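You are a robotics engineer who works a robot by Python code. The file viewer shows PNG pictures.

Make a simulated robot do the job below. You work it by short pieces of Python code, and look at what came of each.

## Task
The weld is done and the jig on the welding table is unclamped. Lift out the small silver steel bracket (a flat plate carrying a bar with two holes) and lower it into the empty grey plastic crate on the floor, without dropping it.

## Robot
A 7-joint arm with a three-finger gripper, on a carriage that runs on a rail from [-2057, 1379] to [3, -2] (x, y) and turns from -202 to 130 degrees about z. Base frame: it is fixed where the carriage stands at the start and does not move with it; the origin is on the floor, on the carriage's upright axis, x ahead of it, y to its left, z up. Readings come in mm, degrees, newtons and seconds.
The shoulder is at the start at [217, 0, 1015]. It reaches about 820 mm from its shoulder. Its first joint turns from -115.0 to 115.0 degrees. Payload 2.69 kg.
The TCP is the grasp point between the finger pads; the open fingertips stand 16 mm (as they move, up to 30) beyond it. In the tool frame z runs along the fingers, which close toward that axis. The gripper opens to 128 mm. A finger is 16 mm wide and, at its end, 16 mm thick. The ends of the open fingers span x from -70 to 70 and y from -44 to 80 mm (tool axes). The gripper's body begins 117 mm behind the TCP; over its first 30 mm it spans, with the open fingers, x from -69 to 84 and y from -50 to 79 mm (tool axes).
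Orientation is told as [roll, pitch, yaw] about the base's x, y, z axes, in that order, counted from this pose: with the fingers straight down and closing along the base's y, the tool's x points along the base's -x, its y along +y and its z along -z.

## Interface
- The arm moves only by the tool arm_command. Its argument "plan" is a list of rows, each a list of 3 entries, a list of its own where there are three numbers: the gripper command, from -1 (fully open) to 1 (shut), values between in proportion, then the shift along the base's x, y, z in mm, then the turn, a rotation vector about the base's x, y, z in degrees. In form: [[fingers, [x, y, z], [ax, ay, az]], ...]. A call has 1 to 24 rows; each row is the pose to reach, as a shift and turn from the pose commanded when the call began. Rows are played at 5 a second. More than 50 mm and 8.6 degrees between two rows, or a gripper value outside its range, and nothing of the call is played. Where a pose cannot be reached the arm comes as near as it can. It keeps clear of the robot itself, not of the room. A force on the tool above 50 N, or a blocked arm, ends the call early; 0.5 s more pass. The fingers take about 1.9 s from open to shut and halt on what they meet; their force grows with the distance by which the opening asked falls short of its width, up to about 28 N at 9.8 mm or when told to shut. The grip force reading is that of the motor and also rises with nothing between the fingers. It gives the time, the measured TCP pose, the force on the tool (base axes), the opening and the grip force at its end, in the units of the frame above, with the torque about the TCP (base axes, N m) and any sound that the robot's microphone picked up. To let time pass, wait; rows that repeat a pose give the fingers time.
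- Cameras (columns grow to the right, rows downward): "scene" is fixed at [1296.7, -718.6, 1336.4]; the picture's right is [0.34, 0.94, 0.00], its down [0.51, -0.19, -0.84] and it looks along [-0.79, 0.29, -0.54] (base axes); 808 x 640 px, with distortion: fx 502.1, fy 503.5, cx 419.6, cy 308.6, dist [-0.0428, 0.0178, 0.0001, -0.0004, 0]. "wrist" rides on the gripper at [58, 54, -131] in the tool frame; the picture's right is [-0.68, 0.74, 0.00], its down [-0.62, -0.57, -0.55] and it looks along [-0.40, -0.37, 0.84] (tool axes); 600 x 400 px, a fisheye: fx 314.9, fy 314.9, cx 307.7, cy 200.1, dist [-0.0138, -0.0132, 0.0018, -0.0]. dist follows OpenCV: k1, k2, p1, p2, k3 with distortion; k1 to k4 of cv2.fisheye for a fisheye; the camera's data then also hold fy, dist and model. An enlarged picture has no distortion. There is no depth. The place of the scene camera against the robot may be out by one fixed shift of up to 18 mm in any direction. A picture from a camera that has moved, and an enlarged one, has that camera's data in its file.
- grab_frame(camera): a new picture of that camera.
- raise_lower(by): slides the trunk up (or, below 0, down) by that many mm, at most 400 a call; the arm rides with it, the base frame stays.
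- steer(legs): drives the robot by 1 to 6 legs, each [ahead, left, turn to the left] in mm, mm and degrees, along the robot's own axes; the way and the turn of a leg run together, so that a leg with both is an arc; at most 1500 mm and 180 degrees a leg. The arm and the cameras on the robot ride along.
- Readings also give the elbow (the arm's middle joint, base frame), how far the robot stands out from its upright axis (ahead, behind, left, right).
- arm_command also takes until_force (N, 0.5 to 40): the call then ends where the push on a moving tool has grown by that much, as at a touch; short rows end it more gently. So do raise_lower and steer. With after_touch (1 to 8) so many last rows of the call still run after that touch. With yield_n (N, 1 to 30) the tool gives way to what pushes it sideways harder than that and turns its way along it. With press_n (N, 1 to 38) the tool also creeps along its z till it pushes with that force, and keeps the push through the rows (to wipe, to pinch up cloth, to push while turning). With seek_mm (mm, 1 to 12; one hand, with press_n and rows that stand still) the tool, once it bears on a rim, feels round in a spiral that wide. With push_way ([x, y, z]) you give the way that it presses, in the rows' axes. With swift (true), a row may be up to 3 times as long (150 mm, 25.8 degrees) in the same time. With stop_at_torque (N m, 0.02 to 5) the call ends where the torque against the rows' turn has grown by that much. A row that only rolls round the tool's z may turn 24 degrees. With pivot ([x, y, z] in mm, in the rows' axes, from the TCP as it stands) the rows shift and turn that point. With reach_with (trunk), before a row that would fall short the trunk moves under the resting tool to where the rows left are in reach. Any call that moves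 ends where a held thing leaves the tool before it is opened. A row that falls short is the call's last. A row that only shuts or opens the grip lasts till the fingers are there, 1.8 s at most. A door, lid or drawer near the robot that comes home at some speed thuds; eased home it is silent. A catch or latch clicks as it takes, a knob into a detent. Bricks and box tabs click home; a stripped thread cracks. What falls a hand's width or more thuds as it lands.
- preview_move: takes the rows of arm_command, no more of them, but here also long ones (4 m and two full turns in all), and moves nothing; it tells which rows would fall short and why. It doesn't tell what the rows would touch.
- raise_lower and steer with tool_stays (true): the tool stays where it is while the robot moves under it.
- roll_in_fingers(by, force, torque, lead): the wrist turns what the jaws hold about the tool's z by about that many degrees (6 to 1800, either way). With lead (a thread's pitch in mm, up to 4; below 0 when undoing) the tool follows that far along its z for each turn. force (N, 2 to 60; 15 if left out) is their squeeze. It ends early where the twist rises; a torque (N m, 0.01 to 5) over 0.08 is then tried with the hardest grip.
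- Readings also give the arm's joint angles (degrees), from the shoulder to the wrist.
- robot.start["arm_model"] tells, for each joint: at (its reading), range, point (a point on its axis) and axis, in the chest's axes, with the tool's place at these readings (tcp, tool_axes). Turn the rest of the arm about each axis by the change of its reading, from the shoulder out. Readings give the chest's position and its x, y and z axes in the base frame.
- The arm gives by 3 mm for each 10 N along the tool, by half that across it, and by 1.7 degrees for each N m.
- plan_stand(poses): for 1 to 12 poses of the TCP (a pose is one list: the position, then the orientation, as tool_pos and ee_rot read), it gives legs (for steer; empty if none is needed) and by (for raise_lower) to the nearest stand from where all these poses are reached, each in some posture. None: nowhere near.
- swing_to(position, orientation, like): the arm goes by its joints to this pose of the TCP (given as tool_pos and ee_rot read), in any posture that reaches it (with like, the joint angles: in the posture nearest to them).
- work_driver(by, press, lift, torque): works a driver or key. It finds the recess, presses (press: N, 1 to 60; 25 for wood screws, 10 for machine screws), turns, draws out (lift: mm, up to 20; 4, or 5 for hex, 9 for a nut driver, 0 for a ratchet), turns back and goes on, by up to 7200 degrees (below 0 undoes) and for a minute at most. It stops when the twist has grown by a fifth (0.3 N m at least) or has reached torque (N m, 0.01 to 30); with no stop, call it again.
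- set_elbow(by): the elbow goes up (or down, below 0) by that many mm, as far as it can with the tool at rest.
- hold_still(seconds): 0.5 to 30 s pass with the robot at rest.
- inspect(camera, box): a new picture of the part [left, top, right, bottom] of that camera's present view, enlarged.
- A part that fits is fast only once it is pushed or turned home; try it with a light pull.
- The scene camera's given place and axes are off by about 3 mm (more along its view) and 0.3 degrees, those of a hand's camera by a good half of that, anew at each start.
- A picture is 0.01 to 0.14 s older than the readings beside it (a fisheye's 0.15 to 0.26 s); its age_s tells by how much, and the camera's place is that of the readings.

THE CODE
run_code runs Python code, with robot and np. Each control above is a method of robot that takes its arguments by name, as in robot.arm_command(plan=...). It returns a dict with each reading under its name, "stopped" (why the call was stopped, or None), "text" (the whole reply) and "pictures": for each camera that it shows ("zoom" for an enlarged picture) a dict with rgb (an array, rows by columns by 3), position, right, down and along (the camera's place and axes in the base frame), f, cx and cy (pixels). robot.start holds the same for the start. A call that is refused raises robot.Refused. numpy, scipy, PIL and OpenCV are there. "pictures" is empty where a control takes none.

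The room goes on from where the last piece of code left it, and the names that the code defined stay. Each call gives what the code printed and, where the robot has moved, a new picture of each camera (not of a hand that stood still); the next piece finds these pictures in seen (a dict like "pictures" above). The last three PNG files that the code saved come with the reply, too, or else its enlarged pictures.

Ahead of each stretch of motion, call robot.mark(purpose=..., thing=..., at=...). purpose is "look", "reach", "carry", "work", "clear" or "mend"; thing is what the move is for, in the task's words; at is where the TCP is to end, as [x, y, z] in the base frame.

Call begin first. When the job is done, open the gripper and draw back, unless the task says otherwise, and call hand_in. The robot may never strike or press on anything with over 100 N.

Request:
begin()

```text
The code runs in /workdir/runs/start0.
t: 0.0
tool_pos: [590.6, -4.6, 1101.4]
ee_rot: [-0.1, -0.1, 0.1]
force: [-0.3, -0.2, 0.7]
ft_torque: [0.01, 0.01, 0.03]
finger_gap: 128.0
grip_force: 0.0
joint angles: [0.0, 0.7, 28.0, 42.9, -54.1, 140.2, -54.8]
elbow: [385.3, -1.4, 1269.0]
trunk travel left (down, up): [-652.0, 338.0]
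robot x, y, heading: [-0.1, -0.8, -0.2]
stands out: [672.0, 2299.0, 1597.0, 223.0]
chest position: [-1.5, 0.7, 1034.9]
chest axes: [[1.0, 0.0, 0.0], [0.0, 1.0, 0.0], [0.0, 0.0, 1.0]]
at 0 s; pictures: scene, wrist
```

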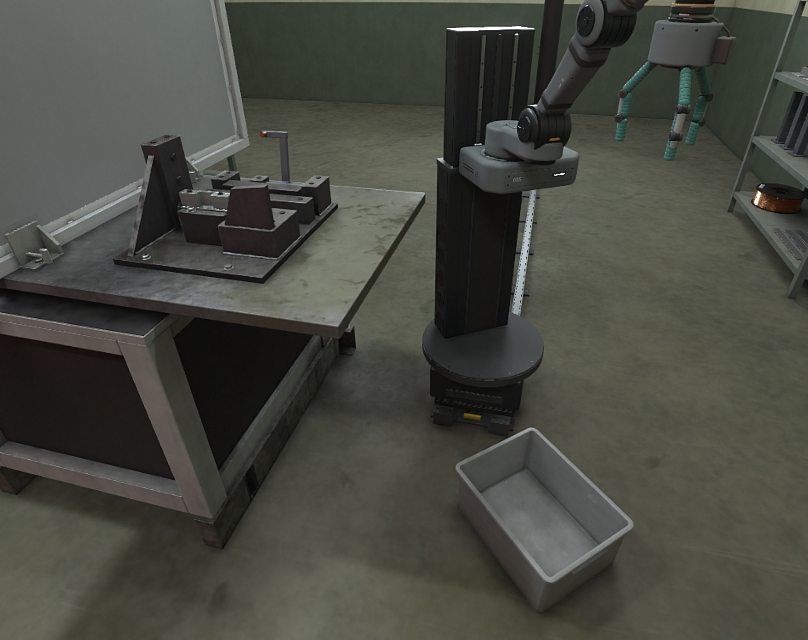

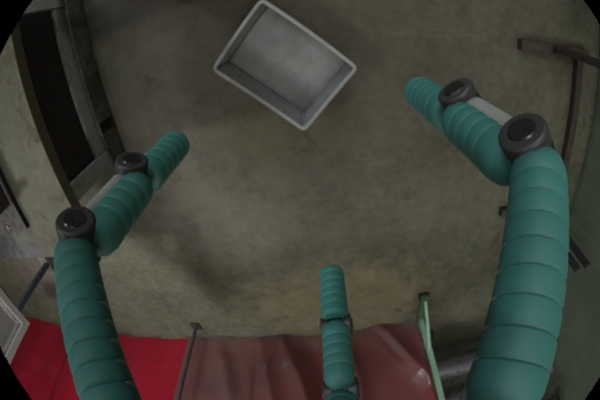

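```python
import pprint
from PIL import Image
s=robot.start
for k,v in s.items():
    if k not in('pictures',): print(k, v)
for k,p in s['pictures'].items():
    print(k,{a:b for a,b in p.items() if a!='rgb'})
z1=robot.inspect(camera='scene',box=[100,110,360,300])
z2=robot.inspect(camera='scene',box=[160,160,290,255])
print(z2['text'])
print({a:b for a,b in z2['pictures']['zoom'].items() if a!='rgb'})
```

```text
stopped None
text t: 0.0
tool_pos: [590.6, -4.6, 1101.4]
ee_rot: [-0.1, -0.1, 0.1]
force: [-0.3, -0.2, 0.7]
ft_torque: [0.01, 0.01, 0.03]
finger_gap: 128.0
grip_force: 0.0
joint angles: [0.0, 0.7, 28.0, 42.9, -54.1, 140.2, -54.8]
elbow: [385.3, -1.4, 1269.0]
trunk travel left (down, up): [-652.0, 338.0]
robot x, y, heading: [-0.1, -0.8, -0.2]
stands out: [672.0, 2299.0, 1597.0, 223.0]
chest position: [-1.5, 0.7, 1034.9]
chest axes: [[1.0, 0.0, 0.0], [0.0, 1.0, 0.0], [0.0, 0.0, 1.0]]
t 0.0
tool_pos [590.6, -4.6, 1101.4]
ee_rot [-0.1, -0.1, 0.1]
force [-0.3, -0.2, 0.7]
ft_torque [0.01, 0.01, 0.03]
finger_gap 128.0
grip_force 0.0
joint angles [0.0, 0.7, 28.0, 42.9, -54.1, 140.2, -54.8]
elbow [385.3, -1.4, 1269.0]
trunk travel left (down, up) [-652.0, 338.0]
robot x, y, heading [-0.1, -0.8, -0.2]
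stands out [672.0, 2299.0, 1597.0, 223.0]
chest position [-1.5, 0.7, 1034.9]
chest axes [[1.0, 0.0, 0.0], [0.0, 1.0, 0.0], [0.0, 0.0, 1.0]]
arm_model {'at': [0.03, 0.65, 28.02, 42.92, -54.13, 140.24, -54.8], 'range': [[-112.0, 112.0], [-135.0, 135.0], [-18.0, 155.0], [2.0, 147.0], [-164.0, 164.0], [-164.0, 164.0], [-172.0, 172.0]], 'point': [[60.0, 0.0, -100.0], [217.0, -0.1, -20.0], [217.0, -0.1, 0.0], [382.9, -2.0, 237.0], [442.0, -2.7, 294.6], [591.8, -4.5, 346.3], [591.8, -4.5, 276.3]], 'axis': [[0.0, 0.0, -1.0], [0.0, 0.0, -1.0], [0.0118, 0.9999, 0.0], [0.0118, 0.9999, 0.0], [0.9451, -0.0112, 0.3265], [0.7078, 0.4991, -0.4999], [0.0003, 0.0002, -1.0]], 'slides': [False, False, False, False, False, False, False], 'tcp': [591.8, -4.5, 66.3], 'tool_axes': [[-1.0, 0.0002, -0.0003], [0.0002, 1.0, 0.0001], [0.0003, 0.0002, -1.0]]}
scene {'position': array([1296.7, -718.6, 1336.4]), 'right': array([0.3422, 0.9396, 0.    ]), 'down': array([ 0.511 , -0.1861, -0.8392]), 'along': array([-0.7885,  0.2872, -0.5438]), 'f': 502.1, 'cx': 419.6, 'cy': 308.6, 'fy': 503.5, 'dist': array([-0.0428,  0.0178,  0.0001, -0.0004,  0.    ]), 'model': 'radial', 'age_s': 0.063}
wrist {'position': array([ 533.1,   50. , 1232.1]), 'right': array([6.775e-01, 7.355e-01, 3.000e-04]), 'down': array([ 0.6151, -0.5668,  0.5482]), 'along': array([ 0.4034, -0.3711, -0.8364]), 'f': 314.9, 'cx': 307.7, 'cy': 200.1, 'fy': 314.9, 'dist': array([-0.0138, -0.0132,  0.0018, -0.    ]), 'model': 'fisheye', 'age_s': 0.213}
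6.08 times; it has an f, cx and cy of its own
{'position': array([1296.7, -718.6, 1336.4]), 'right': array([0.3422, 0.9396, 0.    ]), 'down': array([ 0.511 , -0.1861, -0.8392]), 'along': array([-0.7885,  0.2872, -0.5438]), 'f': 3052.5, 'cx': 1598.1, 'cy': 939.8, 'age_s': 0.063}
at 0 s; pictures: 002_zoom.png, 003_zoom.png
```

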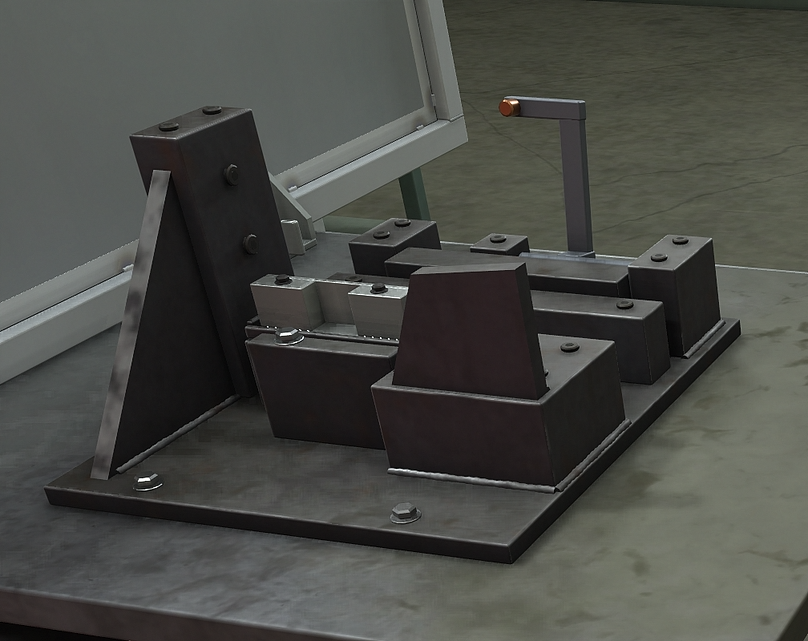

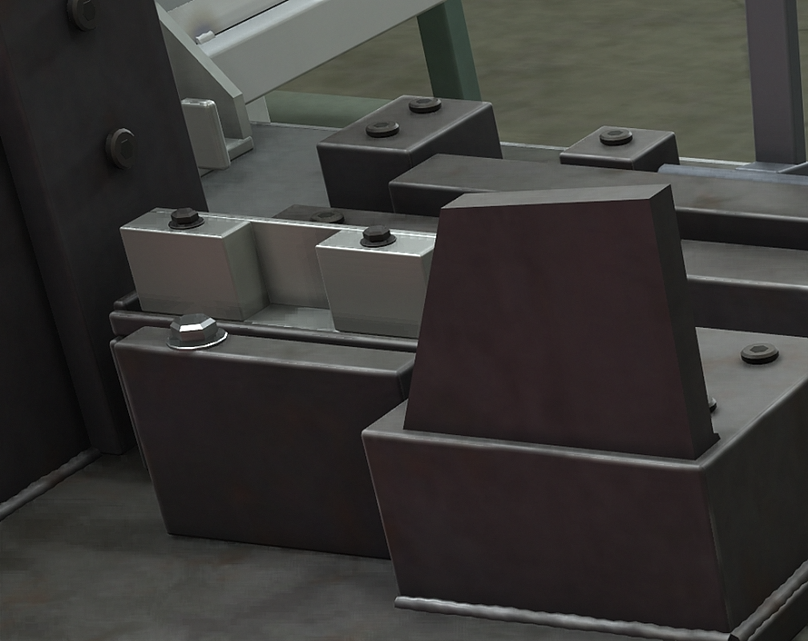

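```python
z3=robot.inspect(camera='scene',box=[170,180,240,232])
z4=robot.inspect(camera='scene',box=[230,120,350,240])
z5=robot.inspect(camera='scene',box=[0,190,130,300])
```

```text
at 0 s; pictures: 004_zoom.png, 005_zoom.png, 006_zoom.png
```

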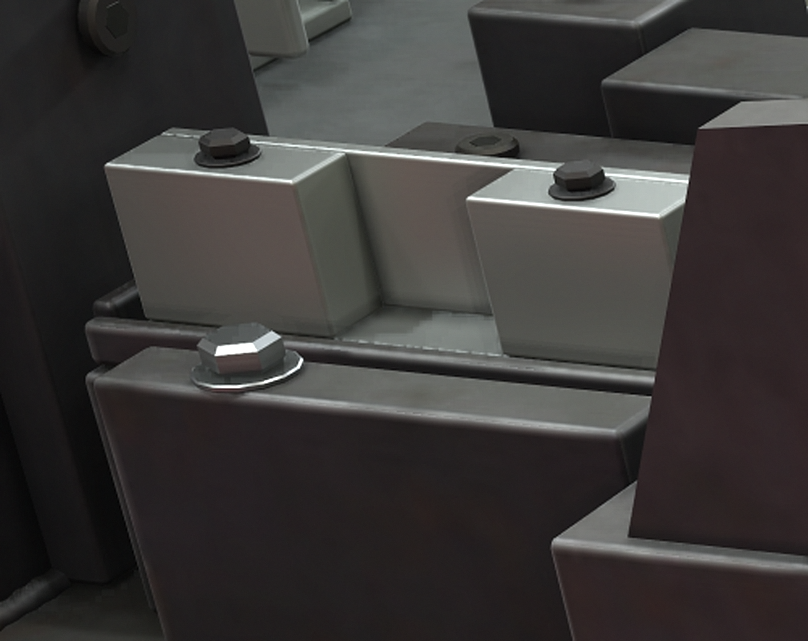

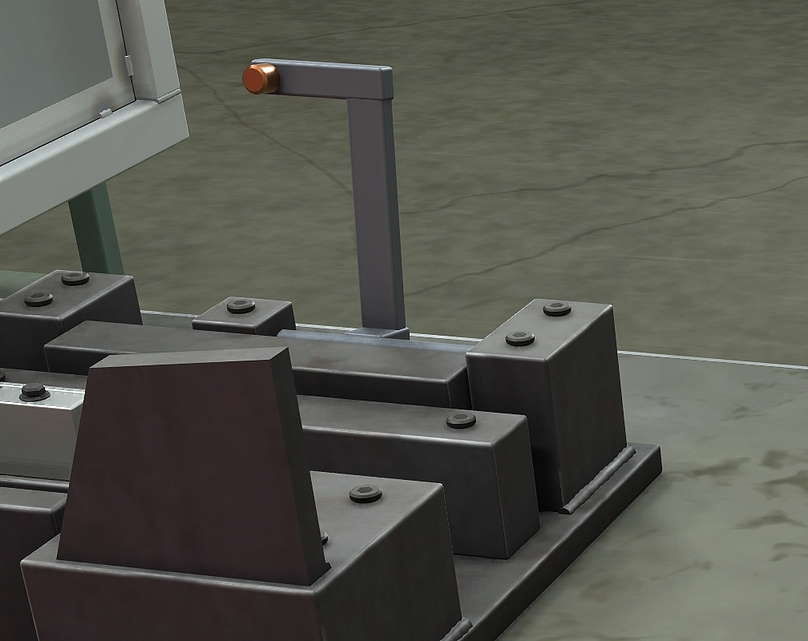

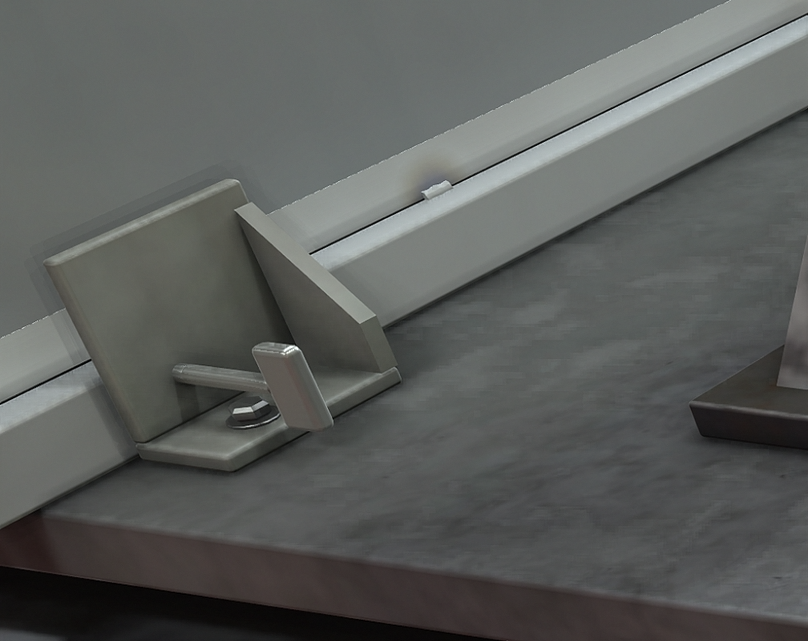

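```python
import cv2
def ray(p,u,v):
    f=p['f']; fy=p.get('fy',f)
    K=np.array([[f,0,p['cx']],[0,fy,p['cy']],[0,0,1.]])
    pt=np.array([[[u,v]]],float)
    m=p.get('model')
    if m=='fisheye': x,y=cv2.fisheye.undistortPoints(pt,K,np.array(p['dist'],float))[0,0]
    elif m=='radial': x,y=cv2.undistortPoints(pt,K,np.array(p['dist'],float))[0,0]
    else: x,y=(u-p['cx'])/f,(v-p['cy'])/fy
    d=x*np.array(p['right'])+y*np.array(p['down'])+np.array(p['along'])
    return np.array(p['position'],float), d/np.linalg.norm(d)
def onz(p,u,v,z):
    o,d=ray(p,u,v); return o+d*(z-o[2])/d[2]
def proj(p,X):
    X=np.atleast_2d(np.array(X,float))-p['position']
    c=np.stack([X@p['right'],X@p['down'],X@p['along']],1)
    f=p['f']; fy=p.get('fy',f)
    K=np.array([[f,0,p['cx']],[0,fy,p['cy']],[0,0,1.]])
    m=p.get('model')
    if m=='fisheye': return cv2.fisheye.projectPoints(c[None],np.zeros(3),np.zeros(3),K,np.array(p['dist'],float))[0][0]
    d=np.array(p['dist'],float) if m=='radial' else np.zeros(5)
    return cv2.projectPoints(c,np.zeros(3),np.zeros(3),K,d)[0][:,0]
def tri(obs):
    A=np.zeros((3,3));b=np.zeros(3);rs=[]
    for p,u,v in obs:
        o,d=ray(p,u,v);M=np.eye(3)-np.outer(d,d);A+=M;b+=M@o;rs.append((o,M))
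    X=np.linalg.solve(A,b)
    return X,[round(float(np.linalg.norm(M@(X-o))),1) for o,M in rs]
np.set_printoptions(precision=1,suppress=True)
S=s['pictures']['scene'];W0=s['pictures']['wrist']
# crate corners
for a,b in [((456,465),(214,68)),((532,428),(262,-1)),((633,524),(356,67)),((548,582),(303,130))]:
    print(tri([(S,*a),(W0,*b)]))
print('floor', onz(S,541,612,0), onz(S,213,547,0),onz(S,348,355,0),onz(S,15,494,0))
for z in (650,700,750,800,850):
    print(z,[onz(S,*q,z) for q in [(338,328),(425,194),(0,279),(113,259),(264,277),(338,204)]])
Image.fromarray(W0['rgb']).resize((1200,800),Image.LANCZOS).save('w0.png')
Image.fromarray(S['rgb']).resize((1616,1280),Image.LANCZOS).save('s0.png')
```

```text
(array([ 430.7, -289.8,  179.1]), [2.2, 2.2])
(array([380.2,  -9.5, 178. ]), [2.7, 2.7])
(array([761.9,  59.2, 180.3]), [1.3, 1.3])
(array([ 813.1, -226.8,  178.3]), [2.3, 2.3])
floor [ 801.6 -207.7    0. ] [ 328.5 -992.6    0. ] [-403.2 -426.2    0. ] [  -68.  -1584.4     0. ]
650 [array([ 314.5, -567.1,  650. ]), array([-459.2,  -56.7,  650. ]), array([ -249.5, -1419.1,   650. ]), array([ -272.2, -1130.1,   650. ]), array([   0.4, -709.3,  650. ]), array([-472., -397.,  650.])]
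700 [array([ 386. , -578.1,  700. ]), array([-331.3, -104.9,  700. ]), array([ -136.8, -1368.1,   700. ]), array([ -157.9, -1100.1,   700. ]), array([  94.8, -710. ,  700. ]), array([-343.1, -420.4,  700. ])]
750 [array([ 457.6, -589.2,  750. ]), array([-203.4, -153.1,  750. ]), array([  -24.2, -1317.1,   750. ]), array([  -43.7, -1070.1,   750. ]), array([ 189.2, -710.7,  750. ]), array([-214.3, -443.9,  750. ])]
800 [array([ 529.1, -600.2,  800. ]), array([ -75.5, -201.3,  800. ]), array([   88.4, -1266. ,   800. ]), array([   70.6, -1040.1,   800. ]), array([ 283.7, -711.3,  800. ]), array([ -85.5, -467.3,  800. ])]
850 [array([ 600.7, -611.2,  850. ]), array([  52.4, -249.5,  850. ]), array([  201.1, -1215. ,   850. ]), array([  184.9, -1010.2,   850. ]), array([ 378.1, -712. ,  850. ]), array([  43.4, -490.7,  850. ])]
at 0 s; pictures: w0.png, s0.png
```

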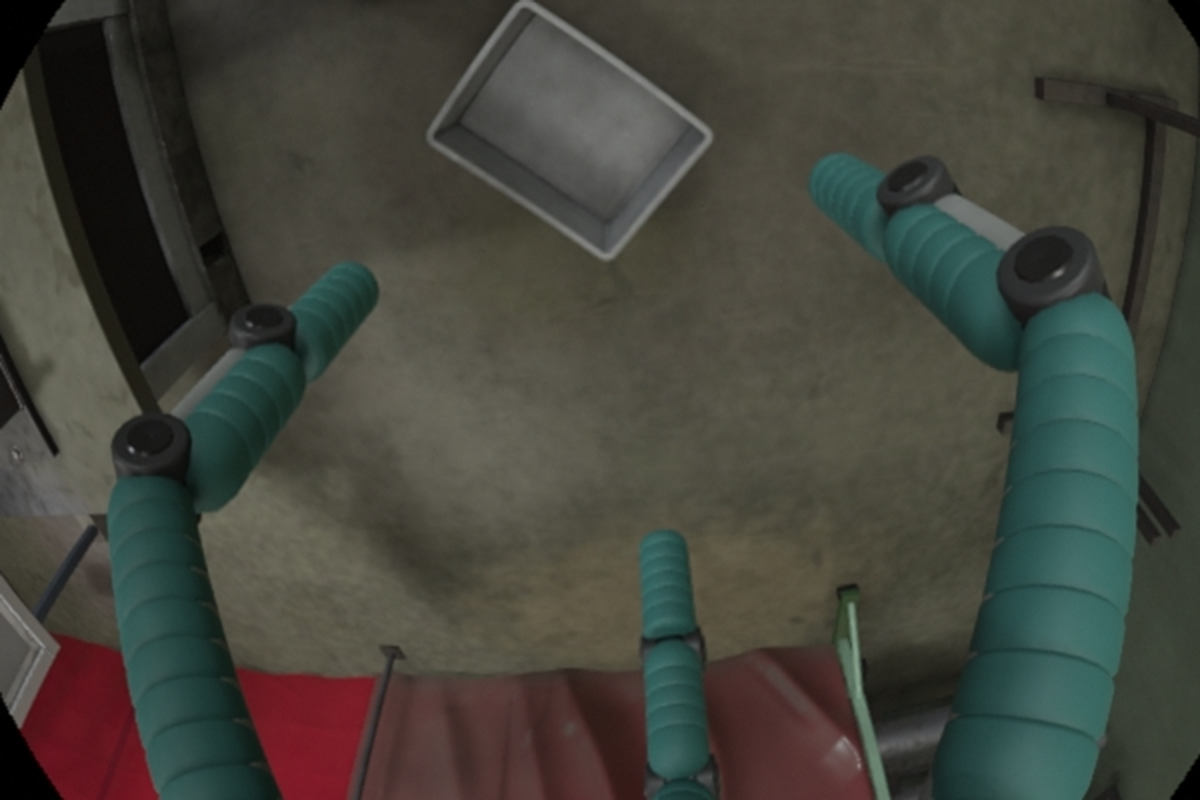

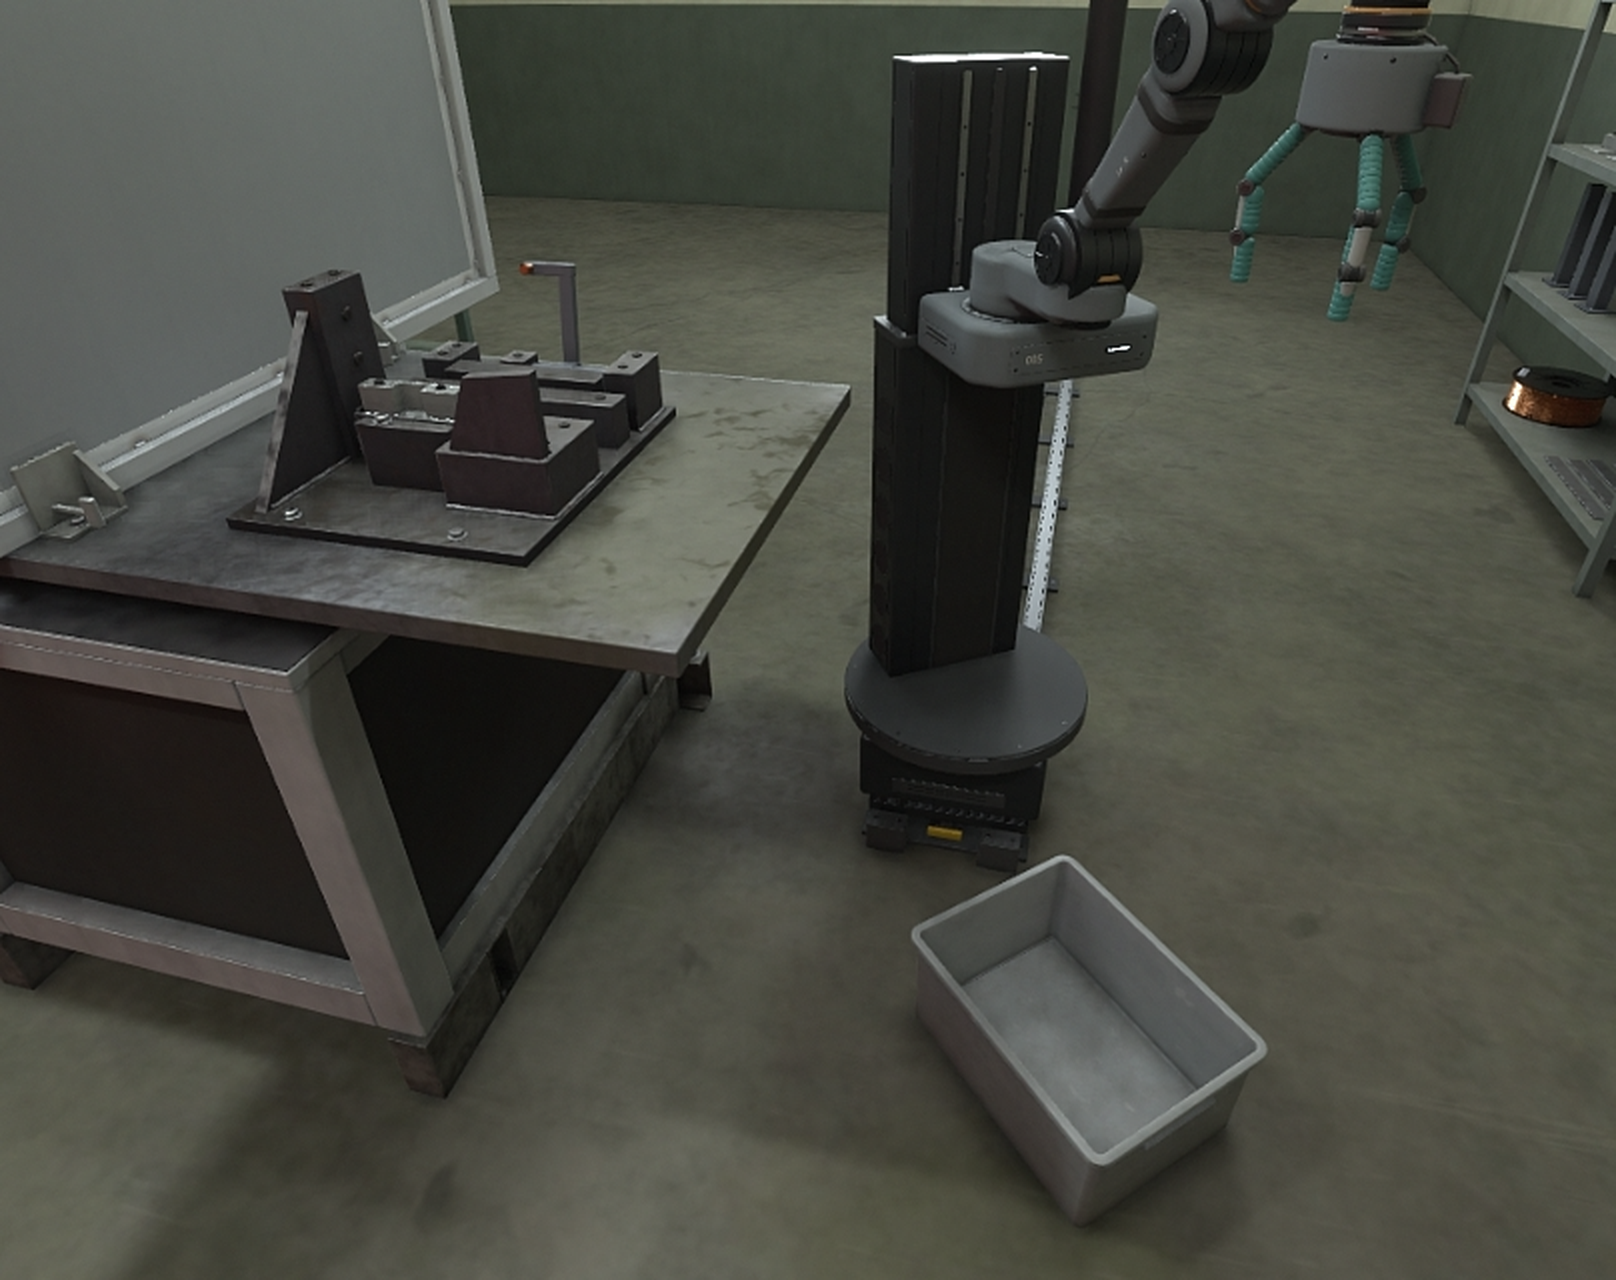

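```python
zw=robot.inspect(camera='wrist',box=[0,130,130,300])
print(tri([(S,264,277),(W0,26.5,227)]))
print(tri([(S,228.5,267),(W0,8,227.5)]))
```

```text
(array([ 315.4, -710.8,  814.4]), [2.2, 2.2])
(array([ 253.7, -780.1,  821.3]), [1.0, 1.0])
at 0 s; pictures: 007_zoom.png
```

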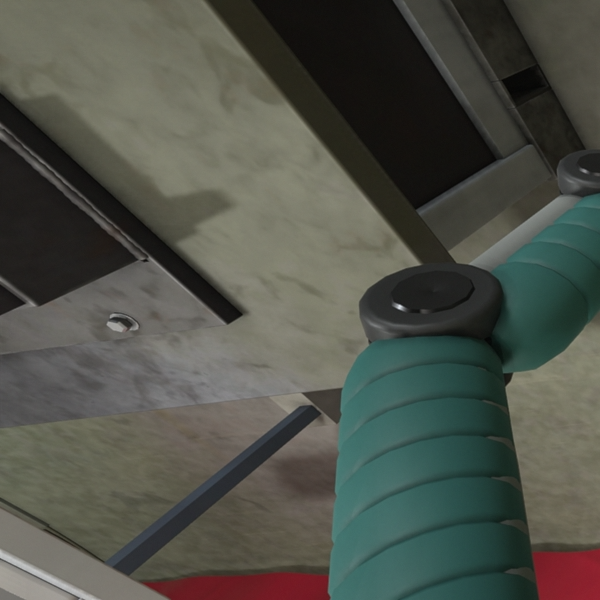

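```python
Z1=z1['pictures']['zoom'];Z2=z2['pictures']['zoom'];Z3=z3['pictures']['zoom'];Z4=z4['pictures']['zoom']
print('plate',[onz(Z1,*q,815) for q in [(45,488),(511,545),(740,320)]])
def height(p,base,top,zb):
    B=onz(p,*base,zb);o,d=ray(p,*top)
    t=((B[:2]-o[:2])@d[:2])/(d[:2]@d[:2]);return B,o+t*d
print('post',height(Z1,(250,397),(178,140),815))
print('block near',height(Z1,(555,488),(541,402),815))
print('block2',height(Z1,(275,437),(248,343),815))
print('block far',height(Z1,(684,357),(675,270),815))
for z in (900,920,940): print(z,[onz(Z3,*q,z) for q in [(106,165),(295,183),(468,198),(660,216),(170,130)]])
for z in (980,1020,1060): print(z,[onz(Z4,*q,z) for q in [(255,75),(390,70)]])
for z in (880,900,920): print(z,[onz(Z4,*q,z) for q in [(385,335),(280,332)]])
print('screen', [onz(S,*q,800) for q in [(0,277),(110,222)]])
```

```text
plate [array([  105.3, -1030.9,   815. ]), array([ 312.4, -713.9,  815. ]), array([ -52.8, -473.5,  815. ])]
post (array([ -20.4, -894.4,  815. ]), array([ -20.4, -893.6, 1025.4]))
block near (array([ 234.9, -675. ,  815. ]), array([ 235. , -674.4,  884. ]))
block2 (array([  69.6, -872.7,  815. ]), array([  69.7, -873.2,  893.7]))
block far (array([  17.8, -538.7,  815. ]), array([  17.9, -537.9,  893.8]))
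900 [array([ -49.2, -874.3,  900. ]), array([ -22.6, -834.7,  900. ]), array([   0.4, -799. ,  900. ]), array([  26.4, -759.9,  900. ]), array([ -68.7, -861.7,  900. ])]
920 [array([  12.5, -867.2,  920. ]), array([  37.9, -829.4,  920. ]), array([  59.8, -795.3,  920. ]), array([  84.6, -758. ,  920. ]), array([  -6.1, -855.1,  920. ])]
940 [array([  74.2, -860. ,  940. ]), array([  98.3, -824.1,  940. ]), array([ 119.2, -791.6,  940. ]), array([ 142.9, -756.1,  940. ]), array([  56.5, -848.5,  940. ])]
980 [array([-238.2, -640.1,  980. ]), array([-224.3, -570.3,  980. ])]
1020 [array([ -65.9, -648.9, 1020. ]), array([ -53.6, -586.9, 1020. ])]
1060 [array([ 106.3, -657.7, 1060. ]), array([ 117.1, -603.6, 1060. ])]
880 [array([ -89.2, -604.7,  880. ]), array([-112.7, -655.5,  880. ])]
900 [array([ -28.5, -609.7,  900. ]), array([ -50.9, -658.2,  900. ])]
920 [array([  32.3, -614.7,  920. ]), array([  10.8, -661. ,  920. ])]
screen [array([   77.8, -1269. ,   800. ]), array([ -177.2, -1080.4,   800. ])]
at 0 s; pictures: none, as the robot has not moved
```

```python
from scipy.spatial.transform import Rotation as Rot
def arc_rows(p0,p1,dyaw,g0,g1,n,bulge=None):
    p0=np.array(p0,float);p1=np.array(p1,float)
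    # trapezoid speed profile
    w=np.ones(n);k=min(3,n//2)
    for i in range(k): w[i]=w[-1-i]=(i+1)/(k+1)
    sv=np.cumsum(w)/w.sum();rows=[]
    for t in sv:
        d=(p1-p0)*t
        if bulge is not None: d=d+4*t*(1-t)*np.array(bulge,float)
        rows.append([float(g0+(g1-g0)*t),[float(x) for x in d],[0.,0.,float(dyaw*t)]])
    return rows
def steps(rows):
    P=np.array([[0,0,0]]+[r[1] for r in rows]);A=np.array([[0,0,0]]+[r[2] for r in rows])
    return np.linalg.norm(np.diff(P,axis=0),axis=1).max(),np.linalg.norm(np.diff(A,axis=0),axis=1).max()
p0=np.array(s['tool_pos']);p1=np.array([80,-640,1110.])
rows=arc_rows(p0,p1,-90,-1,-1,24,bulge=[75,-60,10]);print(steps(rows))
print(robot.preview_move(plan=rows)['text'])
for q in ([50,-810,920,0,0,-123],[-40,-640,900,0,0,-63],[596,-117,40,0,0,0]):
    print(robot.plan_stand(poses=[q])['text'])
```

```text
(np.float64(41.59095196604393), np.float64(4.285714285714292))
would fall short: row 15, 16, 17, 18, 19, 20, 21, 22, 23, 24 (row 15: joint 6 at its end (1 is at the shoulder); short by 30.0 mm and 3.0 degrees; the last pose is in reach with the trunk moved by 250.0 mm; with reach_with the robot looks for a place from which the rows are in reach)
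legs: None
by: None
legs: [[0.0, 0.0, -90.0]]
by: 100.0
legs: []
by: -600.0
at 0 s; pictures: scene, wrist
```

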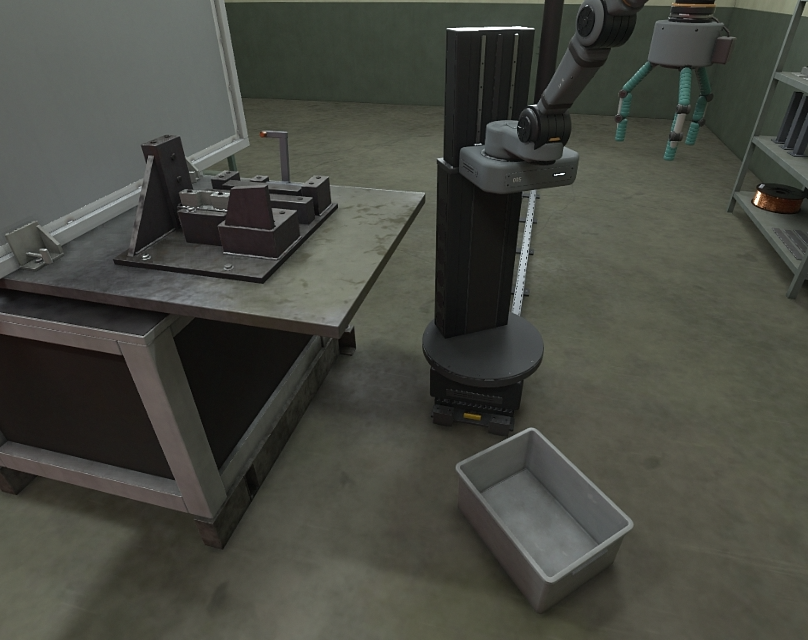

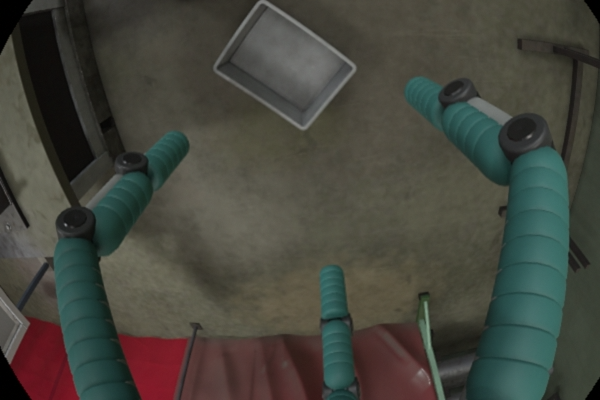

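```python
for z in (820,840,860,880): print(z,[onz(S,*q,z) for q in [(495,194),(576,182),(461,176)]])
for q in ([-40,-640,900,0,0,-90],[-40,-640,1080,0,0,-90],[20,-720,900,0,0,-90]):
    print(robot.plan_stand(poses=[q])['text'])
print(robot.plan_stand(poses=[[-40,-640,890,0,0,-90],[-40,-640,1100,0,0,-90]])['text'])
zz=robot.inspect(camera='scene',box=[400,100,620,260])
```

```text
820 [array([ 45. , -27.5, 820. ]), array([ 33.5, 261.8, 820. ]), array([-138.7,  -54.6,  820. ])]
840 [array([ 93.4, -54.3, 840. ]), array([ 82.4, 223.8, 840. ]), array([-83.1, -80.3, 840. ])]
860 [array([141.9, -81. , 860. ]), array([131.3, 185.9, 860. ]), array([ -27.5, -106. ,  860. ])]
880 [array([ 190.4, -107.8,  880. ]), array([180.2, 147.9, 880. ]), array([  28.1, -131.7,  880. ])]
legs: [[0.0, 0.0, -90.0]]
by: 100.0
legs: [[0.0, 0.0, -90.0]]
by: 300.0
legs: [[0.0, 0.0, -90.0]]
by: 100.0
legs: [[0.0, 0.0, -90.0]]
by: 300.0
at 0 s; pictures: scene, wrist, 017_zoom.png
```

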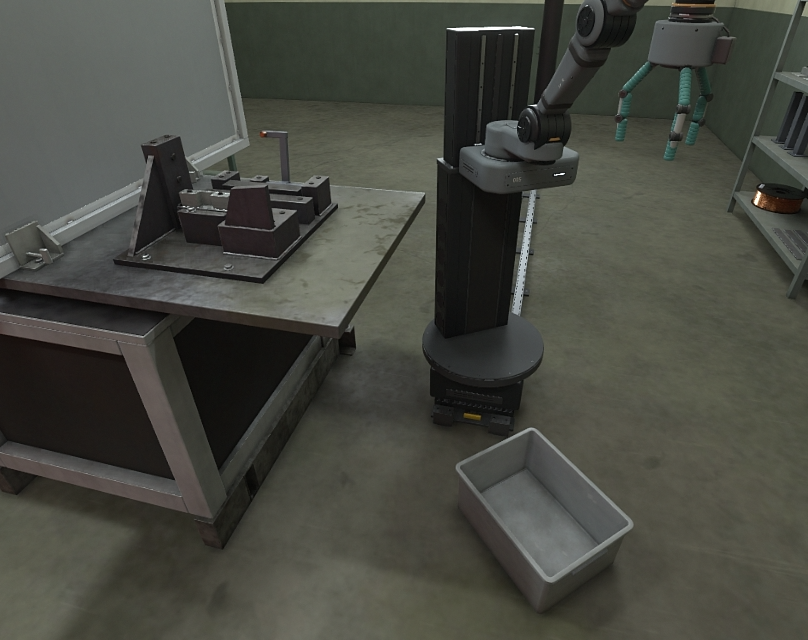

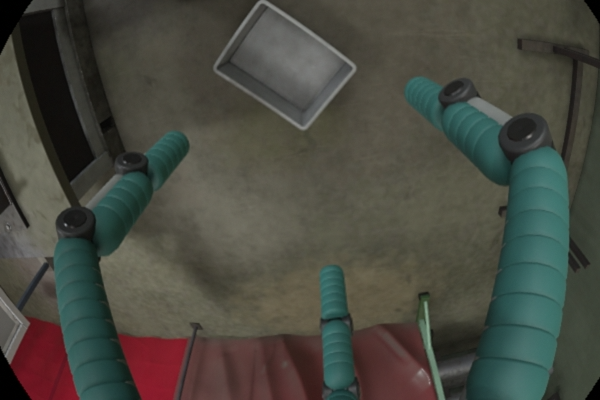

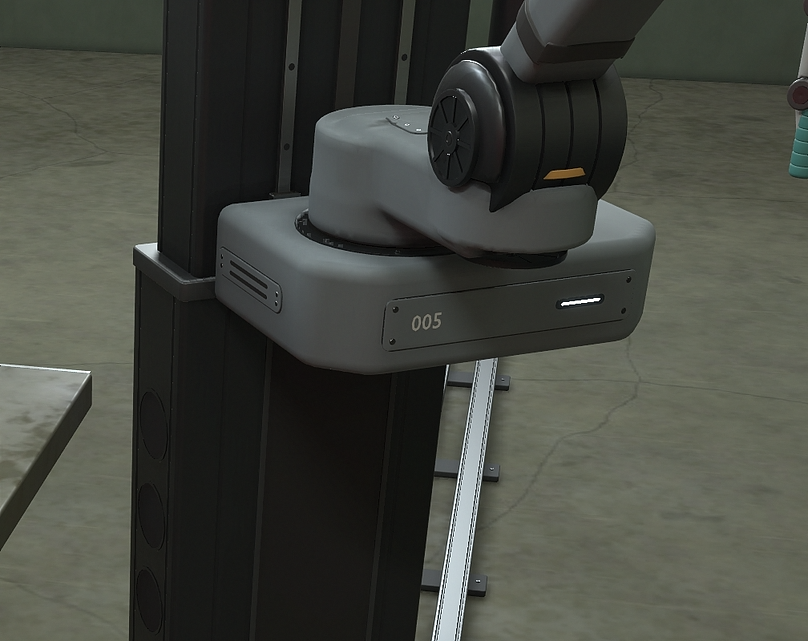

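```python
robot.mark(purpose='reach',thing='small silver steel bracket',at=[-5,-590,1261])
r=robot.raise_lower(by=160);print(r['text'])
r=robot.steer(legs=[[0,0,-90]]);print(r['text'])
```

```text
t: 2.3
tool_pos: [590.8, -4.8, 1261.4]
ee_rot: [-0.1, 0.0, 0.1]
force: [-0.3, 0.8, 0.5]
ft_torque: [0.0, -0.02, -0.03]
finger_gap: 128.0
grip_force: 0.1
joint angles: [0.0, 0.7, 28.1, 43.1, -54.0, 140.0, -54.7]
elbow: [384.4, -0.0, 1435.0]
trunk travel left (down, up): [-812.0, 178.0]
robot x, y, heading: [-0.1, -0.8, -0.2]
stands out: [672.0, 2299.0, 1597.0, 223.0]
chest position: [0.4, -0.1, 1197.1]
chest axes: [[1.0, 0.0, 0.0004], [0.0, 1.0, 0.0001], [-0.0004, -0.0001, 1.0]]
t: 6.6
tool_pos: [3.5, -591.9, 1261.6]
ee_rot: [0.1, 0.0, -89.2]
force: [0.4, 0.2, 0.1]
ft_torque: [0.02, -0.01, 0.0]
finger_gap: 128.0
grip_force: 0.0
joint angles: [0.0, 0.7, 28.0, 42.9, -54.2, 140.3, -54.9]
elbow: [5.2, -382.5, 1431.9]
trunk travel left (down, up): [-812.0, 178.0]
robot x, y, heading: [-3.4, -2.7, -89.5]
stands out: [672.0, 1625.0, 245.0, 2281.0]
chest position: [-1.7, -0.1, 1195.3]
chest axes: [[0.013, -0.9999, 0.0], [0.9999, 0.013, -0.0002], [0.0002, 0.0001, 1.0]]
at 7 s; pictures: scene, wrist
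```

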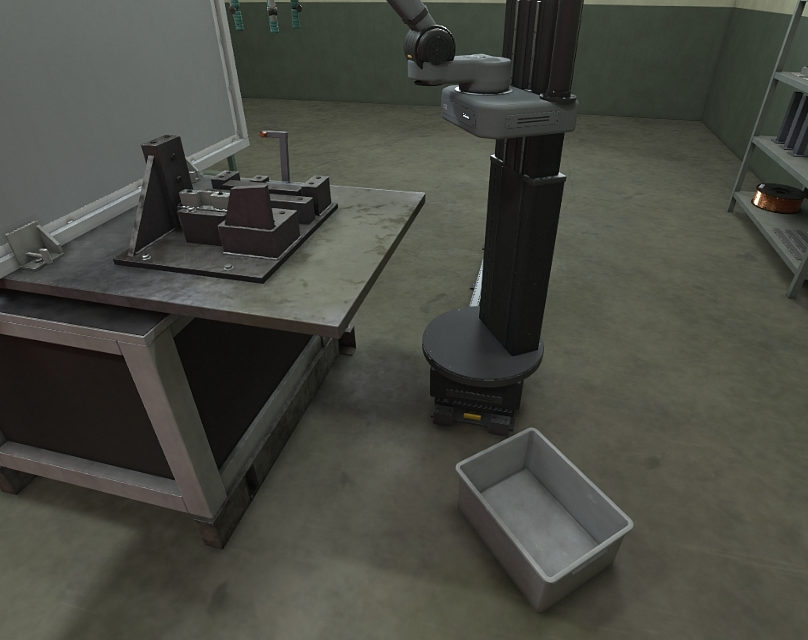

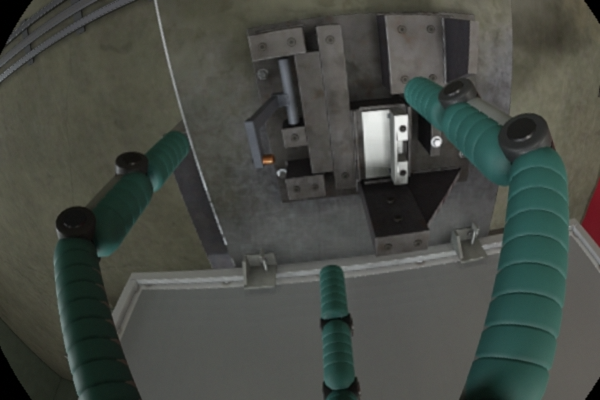

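```python
W1=seen['wrist']
a1=robot.inspect(camera='wrist',box=[230,0,490,260]);A1=a1['pictures']['zoom']
a2=robot.inspect(camera='wrist',box=[335,90,445,200]);A2=a2['pictures']['zoom']
print({a:b for a,b in A2.items() if a!='rgb'})
```

```text
{'position': array([  57. , -531.6, 1391.7]), 'right': array([ 0.7, -0.7,  0. ]), 'down': array([-0.6, -0.6,  0.5]), 'along': array([-0.4, -0.4, -0.8]), 'f': 1483.9, 'cx': -129.5, 'cy': 592.5, 'age_s': 0.239}
at 7 s; pictures: 022_zoom.png, 023_zoom.png
```

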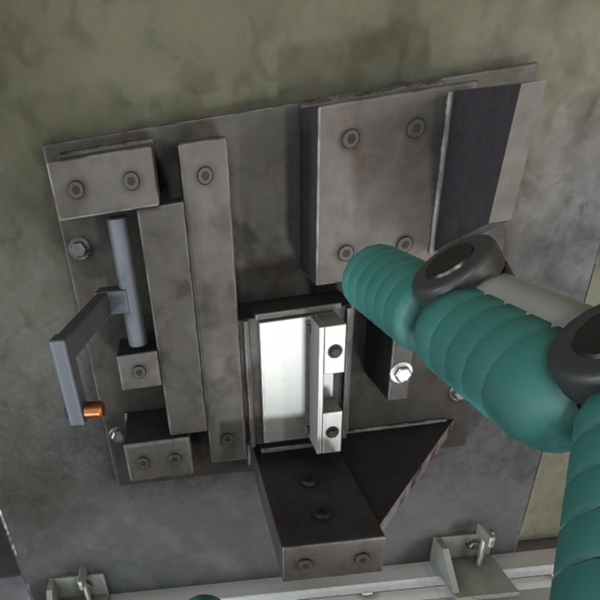

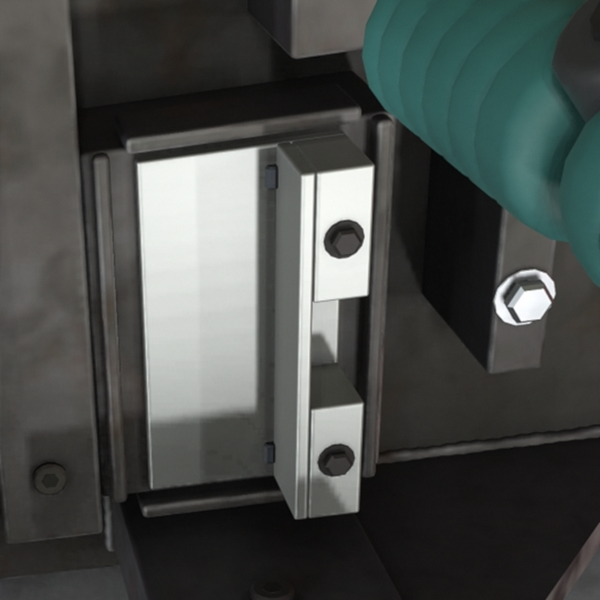

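```python
pairs={'far_front':((106,165),(358,512)),'b2in':((295,183),(362,404)),'b1in':((468,198),(368,296)),'near_front':((660,216),(374,166)),'far_back':((168,129),(295,518)),'boltfar':((224,137),(336,461)),'boltnear':((578,169),(346,240)),'bigbolt':((241,337),(531,299))}
T={}
for k,(a,b) in pairs.items():
    T[k],e=tri([(Z3,*a),(A2,*b)]);print(k,T[k],e)
print('post top',tri([(Z1,178,140),(A1,381,538)]),tri([(Z1,252,109),(A1,282,548)]),tri([(Z1,130,136),(A1,383,570)]))
print('trap top',tri([(Z2,672,184),(A1,521,84)]),tri([(Z2,441,208),(A1,513,219)]))
print('clamp',tri([(Z4,255,78),(A1,101,409)]),tri([(Z4,391,68),(A1,63,342)]))
print('plate corner',tri([(Z1,511,545),(A1,536,64)]),tri([(Z1,740,320),(A1,43,146)]))
a3=robot.inspect(camera='wrist',box=[355,100,420,150]);A3=a3['pictures']['zoom']
a4=robot.inspect(camera='wrist',box=[355,145,420,195]);A4=a4['pictures']['zoom']
```

```text
far_front [   7.2 -864.2  915.6] [4.5, 4.5]
b2in [  31.9 -826.4  915.7] [4.2, 4.2]
b1in [  55.  -792.   916.3] [4.1, 4.1]
near_front [  80.  -754.5  916.6] [4.0, 4.0]
far_back [ -11.9 -851.8  915.4] [5.2, 5.2]
boltfar [  12.9 -838.5  920.2] [5.5, 5.5]
boltnear [  59.9 -768.5  921.2] [4.9, 4.9]
bigbolt [  96.7 -837.2  906.5] [5.0, 5.0]
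post top (array([  -1.5, -887.8, 1026.5]), [4.7, 4.7]) (array([ -71.7, -838.1, 1028.8]), [5.0, 5.0]) (array([ -18.7, -921.5, 1027.9]), [4.9, 4.9])
trap top (array([ 233.4, -665.2,  984.8]), [3.2, 3.2]) (array([ 203.5, -740.8,  974.9]), [3.7, 3.7])
clamp (array([-102.1, -643. , 1008.7]), [4.5, 4.5]) (array([ -81.6, -582.7, 1014.2]), [0.9, 0.9])
plate corner (array([ 320.3, -712.1,  818.6]), [1.9, 1.9]) (array([ -32.4, -475.4,  822.9]), [1.8, 1.8])
at 7 s; pictures: 024_zoom.png, 025_zoom.png
```

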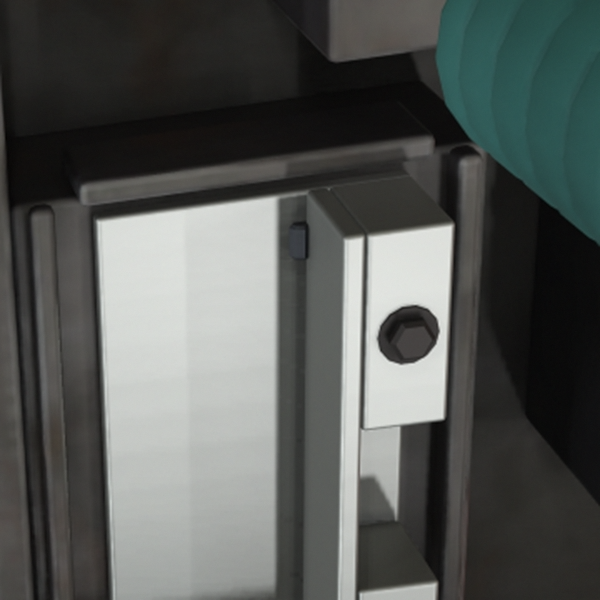

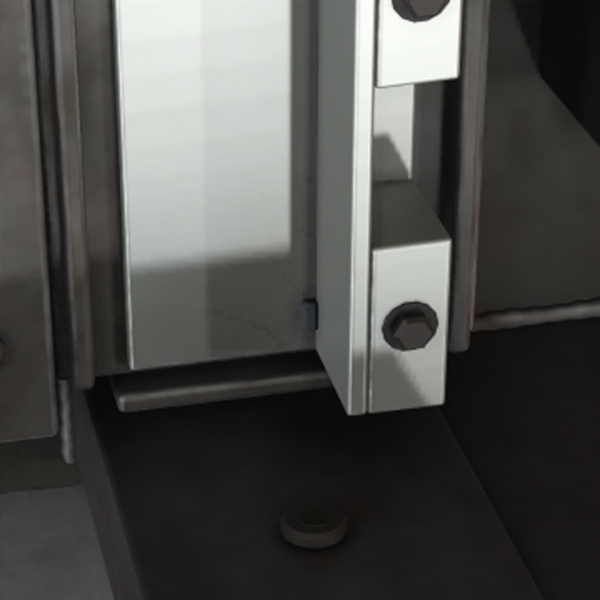

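```python
f1=robot.inspect(camera='scene',box=[215,0,315,60]);F1=f1['pictures']['zoom']
R0=np.diag([-1.,1,-1])
def Rtool(rpy): return Rot.from_euler('xyz',rpy,degrees=True).as_matrix()@R0
def tips(pos,rpy,gap=128,ext=16):
    rr=gap/2+8
    L=np.array([[rr*np.cos(np.radians(t)),rr*np.sin(np.radians(t)),ext] for t in (90,210,330)])
    return np.array(pos)+L@Rtool(rpy).T
tp=tips(r['tool_pos'],r['ee_rot']);print(tp,proj(F1,tp))
tp0=tips(s['tool_pos'],s['ee_rot']);print(tp0,proj(S,tp0))
print(proj(W1,tp))
im=Image.fromarray(S['rgb']).crop((600,90,730,180)).resize((1040,720),Image.BICUBIC);im.save('c0.png')
Image.fromarray(F1['rgb']).save('f1.png')
```

```text
[[  75.5 -590.9 1245.7]
 [ -31.6 -654.7 1245.5]
 [ -33.3 -530.1 1245.5]] [[517.3 386.8]
 [241.3 363.4]
 [686.5 351. ]]
[[ 590.5   67.4 1085.3]
 [ 653.   -40.5 1085.6]
 [ 528.3  -40.7 1085.4]] [[687.  148.6]
 [665.9 163.6]
 [617.8 144.8]]
[[417.   90. ]
 [331.5 269.4]
 [178.  142.1]]
at 7 s; pictures: c0.png, f1.png
```

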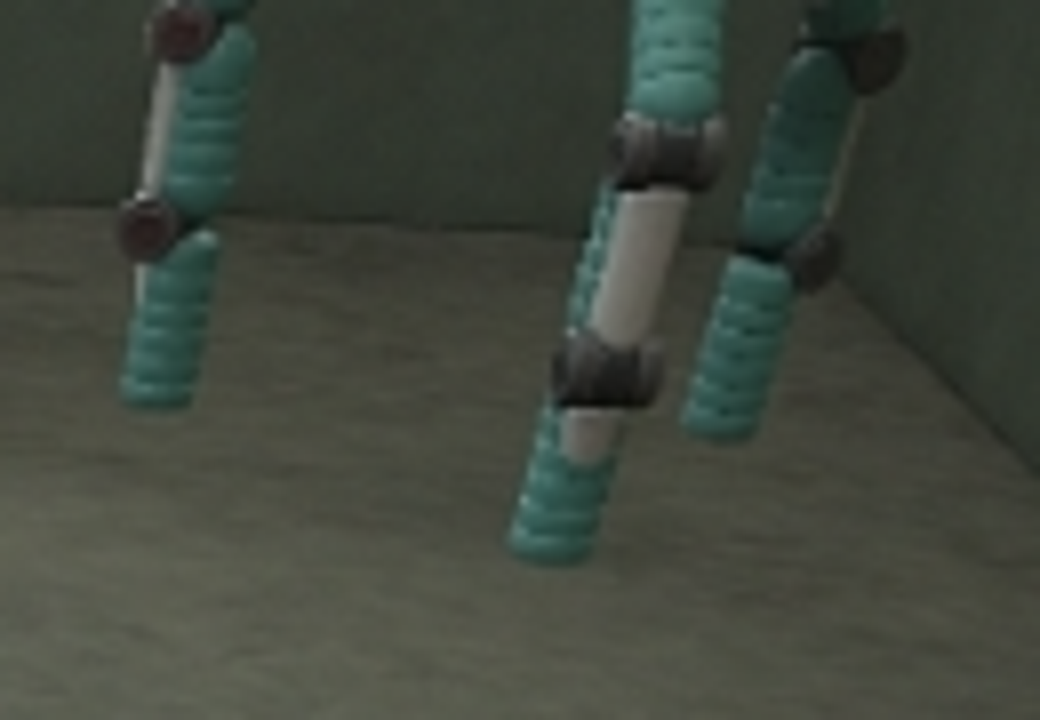

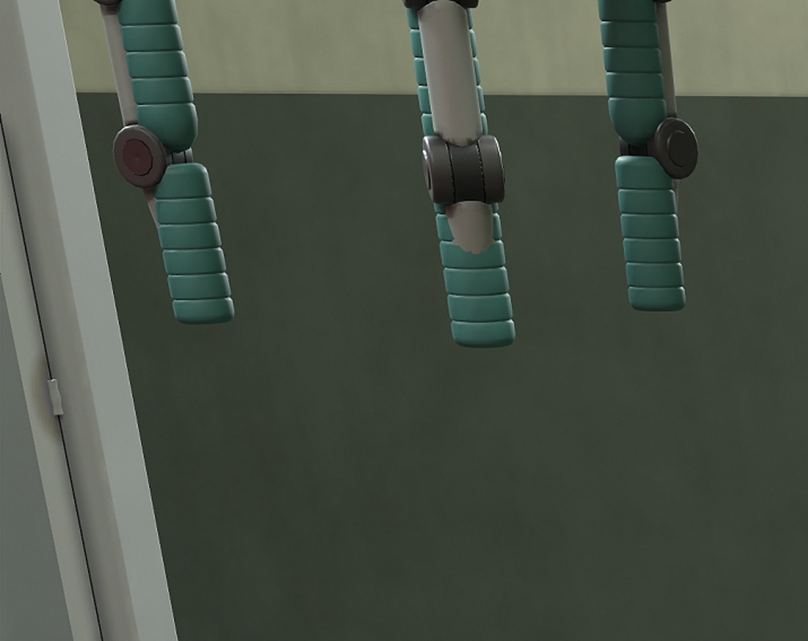

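```python
from scipy.optimize import least_squares
def adj(p,x):
    q=dict(p);Rm=Rot.from_rotvec(np.radians(x[3:6])).as_matrix()
    q['position']=np.array(p['position'])+x[:3]
    for k in('right','down','along'): q[k]=Rm@np.array(p[k])
    return q
def rayres(p,uv,X):
    o,d=ray(p,*uv);v=X-o;return v-d*(v@d)
def pairres(p,a,q,b):
    o1,d1=ray(p,*a);o2,d2=ray(q,*b);n=np.cross(d1,d2);n/=np.linalg.norm(n);return (o2-o1)@n
obsF=[(484,345),(205,321),(657,308)];obs0=[(689.3,144.3),(668.3,159.8),(619.2,140.4)]
def res(x):
    out=[]
    for uv,X in zip(obsF,tp): out+=list(rayres(adj(F1,x),uv,X)/1.2)
    for uv,X in zip(obs0,tp0): out+=list(rayres(adj(S,x),uv,X)/1.2)
    for k,(a,b) in pairs.items(): out.append(pairres(adj(Z3,x),a,A2,b)/4)
    out+=list(x[:3]/12)+list(x[3:]/0.25)
    return np.array(out)
fit=least_squares(res,np.zeros(6));xs=fit.x;np.set_printoptions(precision=2);print(xs,res(xs))
for k,(a,b) in pairs.items():
    T[k],e=tri([(adj(Z3,xs),*a),(A2,*b)]);print(k,T[k],e)
Sx=adj(S,xs)
for a,b in [((456,465),(214,68)),((532,428),(262,-1)),((633,524),(356,67)),((548,582),(303,130))]:
    print(tri([(Sx,*a),(W0,*b)]))
Z3x=adj(Z3,xs)
def vert(p,uv,X):
    o,d=ray(p,*uv);t=((X[:2]-o[:2])@d[:2])/(d[:2]@d[:2]);return o+t*d
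print('bottom of block edge',vert(Z3x,(333,336),T['b2in']),vert(Z3x,(503,354),T['b1in']))
print('A3',vert(A3,(404,176),T['near_front']),vert(A4,(412,180),T['b2in']),vert(A4,(317,348),T['far_back']))
```

```text
[-10.62   6.68  -6.52  -0.14  -0.19  -0.07] [ 0.01  0.17  0.14  0.02  0.17 -0.27  0.06  0.28 -0.38  0.09  0.07 -0.02
 -0.21 -0.04  0.43 -0.   -0.09 -0.24  0.48  0.5   0.47  0.37  0.1  -0.07
  0.03  0.06 -0.88  0.56 -0.54 -0.58 -0.75 -0.27]
far_front [   7.62 -860.32  911.71] [1.0, 1.0]
b2in [  32.36 -822.82  911.5 ] [1.0, 1.0]
b1in [  55.55 -788.75  911.84] [0.9, 0.9]
near_front [  80.66 -751.47  911.8 ] [0.7, 0.7]
far_back [ -11.54 -848.04  911.23] [0.2, 0.2]
boltfar [  13.31 -834.88  916.03] [0.1, 0.1]
boltnear [  60.42 -765.34  916.46] [0.1, 0.1]
bigbolt [  97.25 -833.48  902.75] [0.1, 0.1]
(array([ 431.29, -289.27,  178.9 ]), [1.4, 1.4])
(array([379.94,  -9.46, 174.28]), [2.4, 2.4])
(array([761.07,  58.29, 179.52]), [0.0, 0.0])
(array([ 812.08, -226.83,  180.36]), [1.6, 1.6])
bottom of block edge [  32.31 -822.24  877.12] [  55.52 -788.41  877.11]
A3 [  79.77 -751.56  875.65] [  32.65 -822.84  879.23] [ -11.51 -848.05  877.87]
at 7 s; pictures: none, as the robot has not moved
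```

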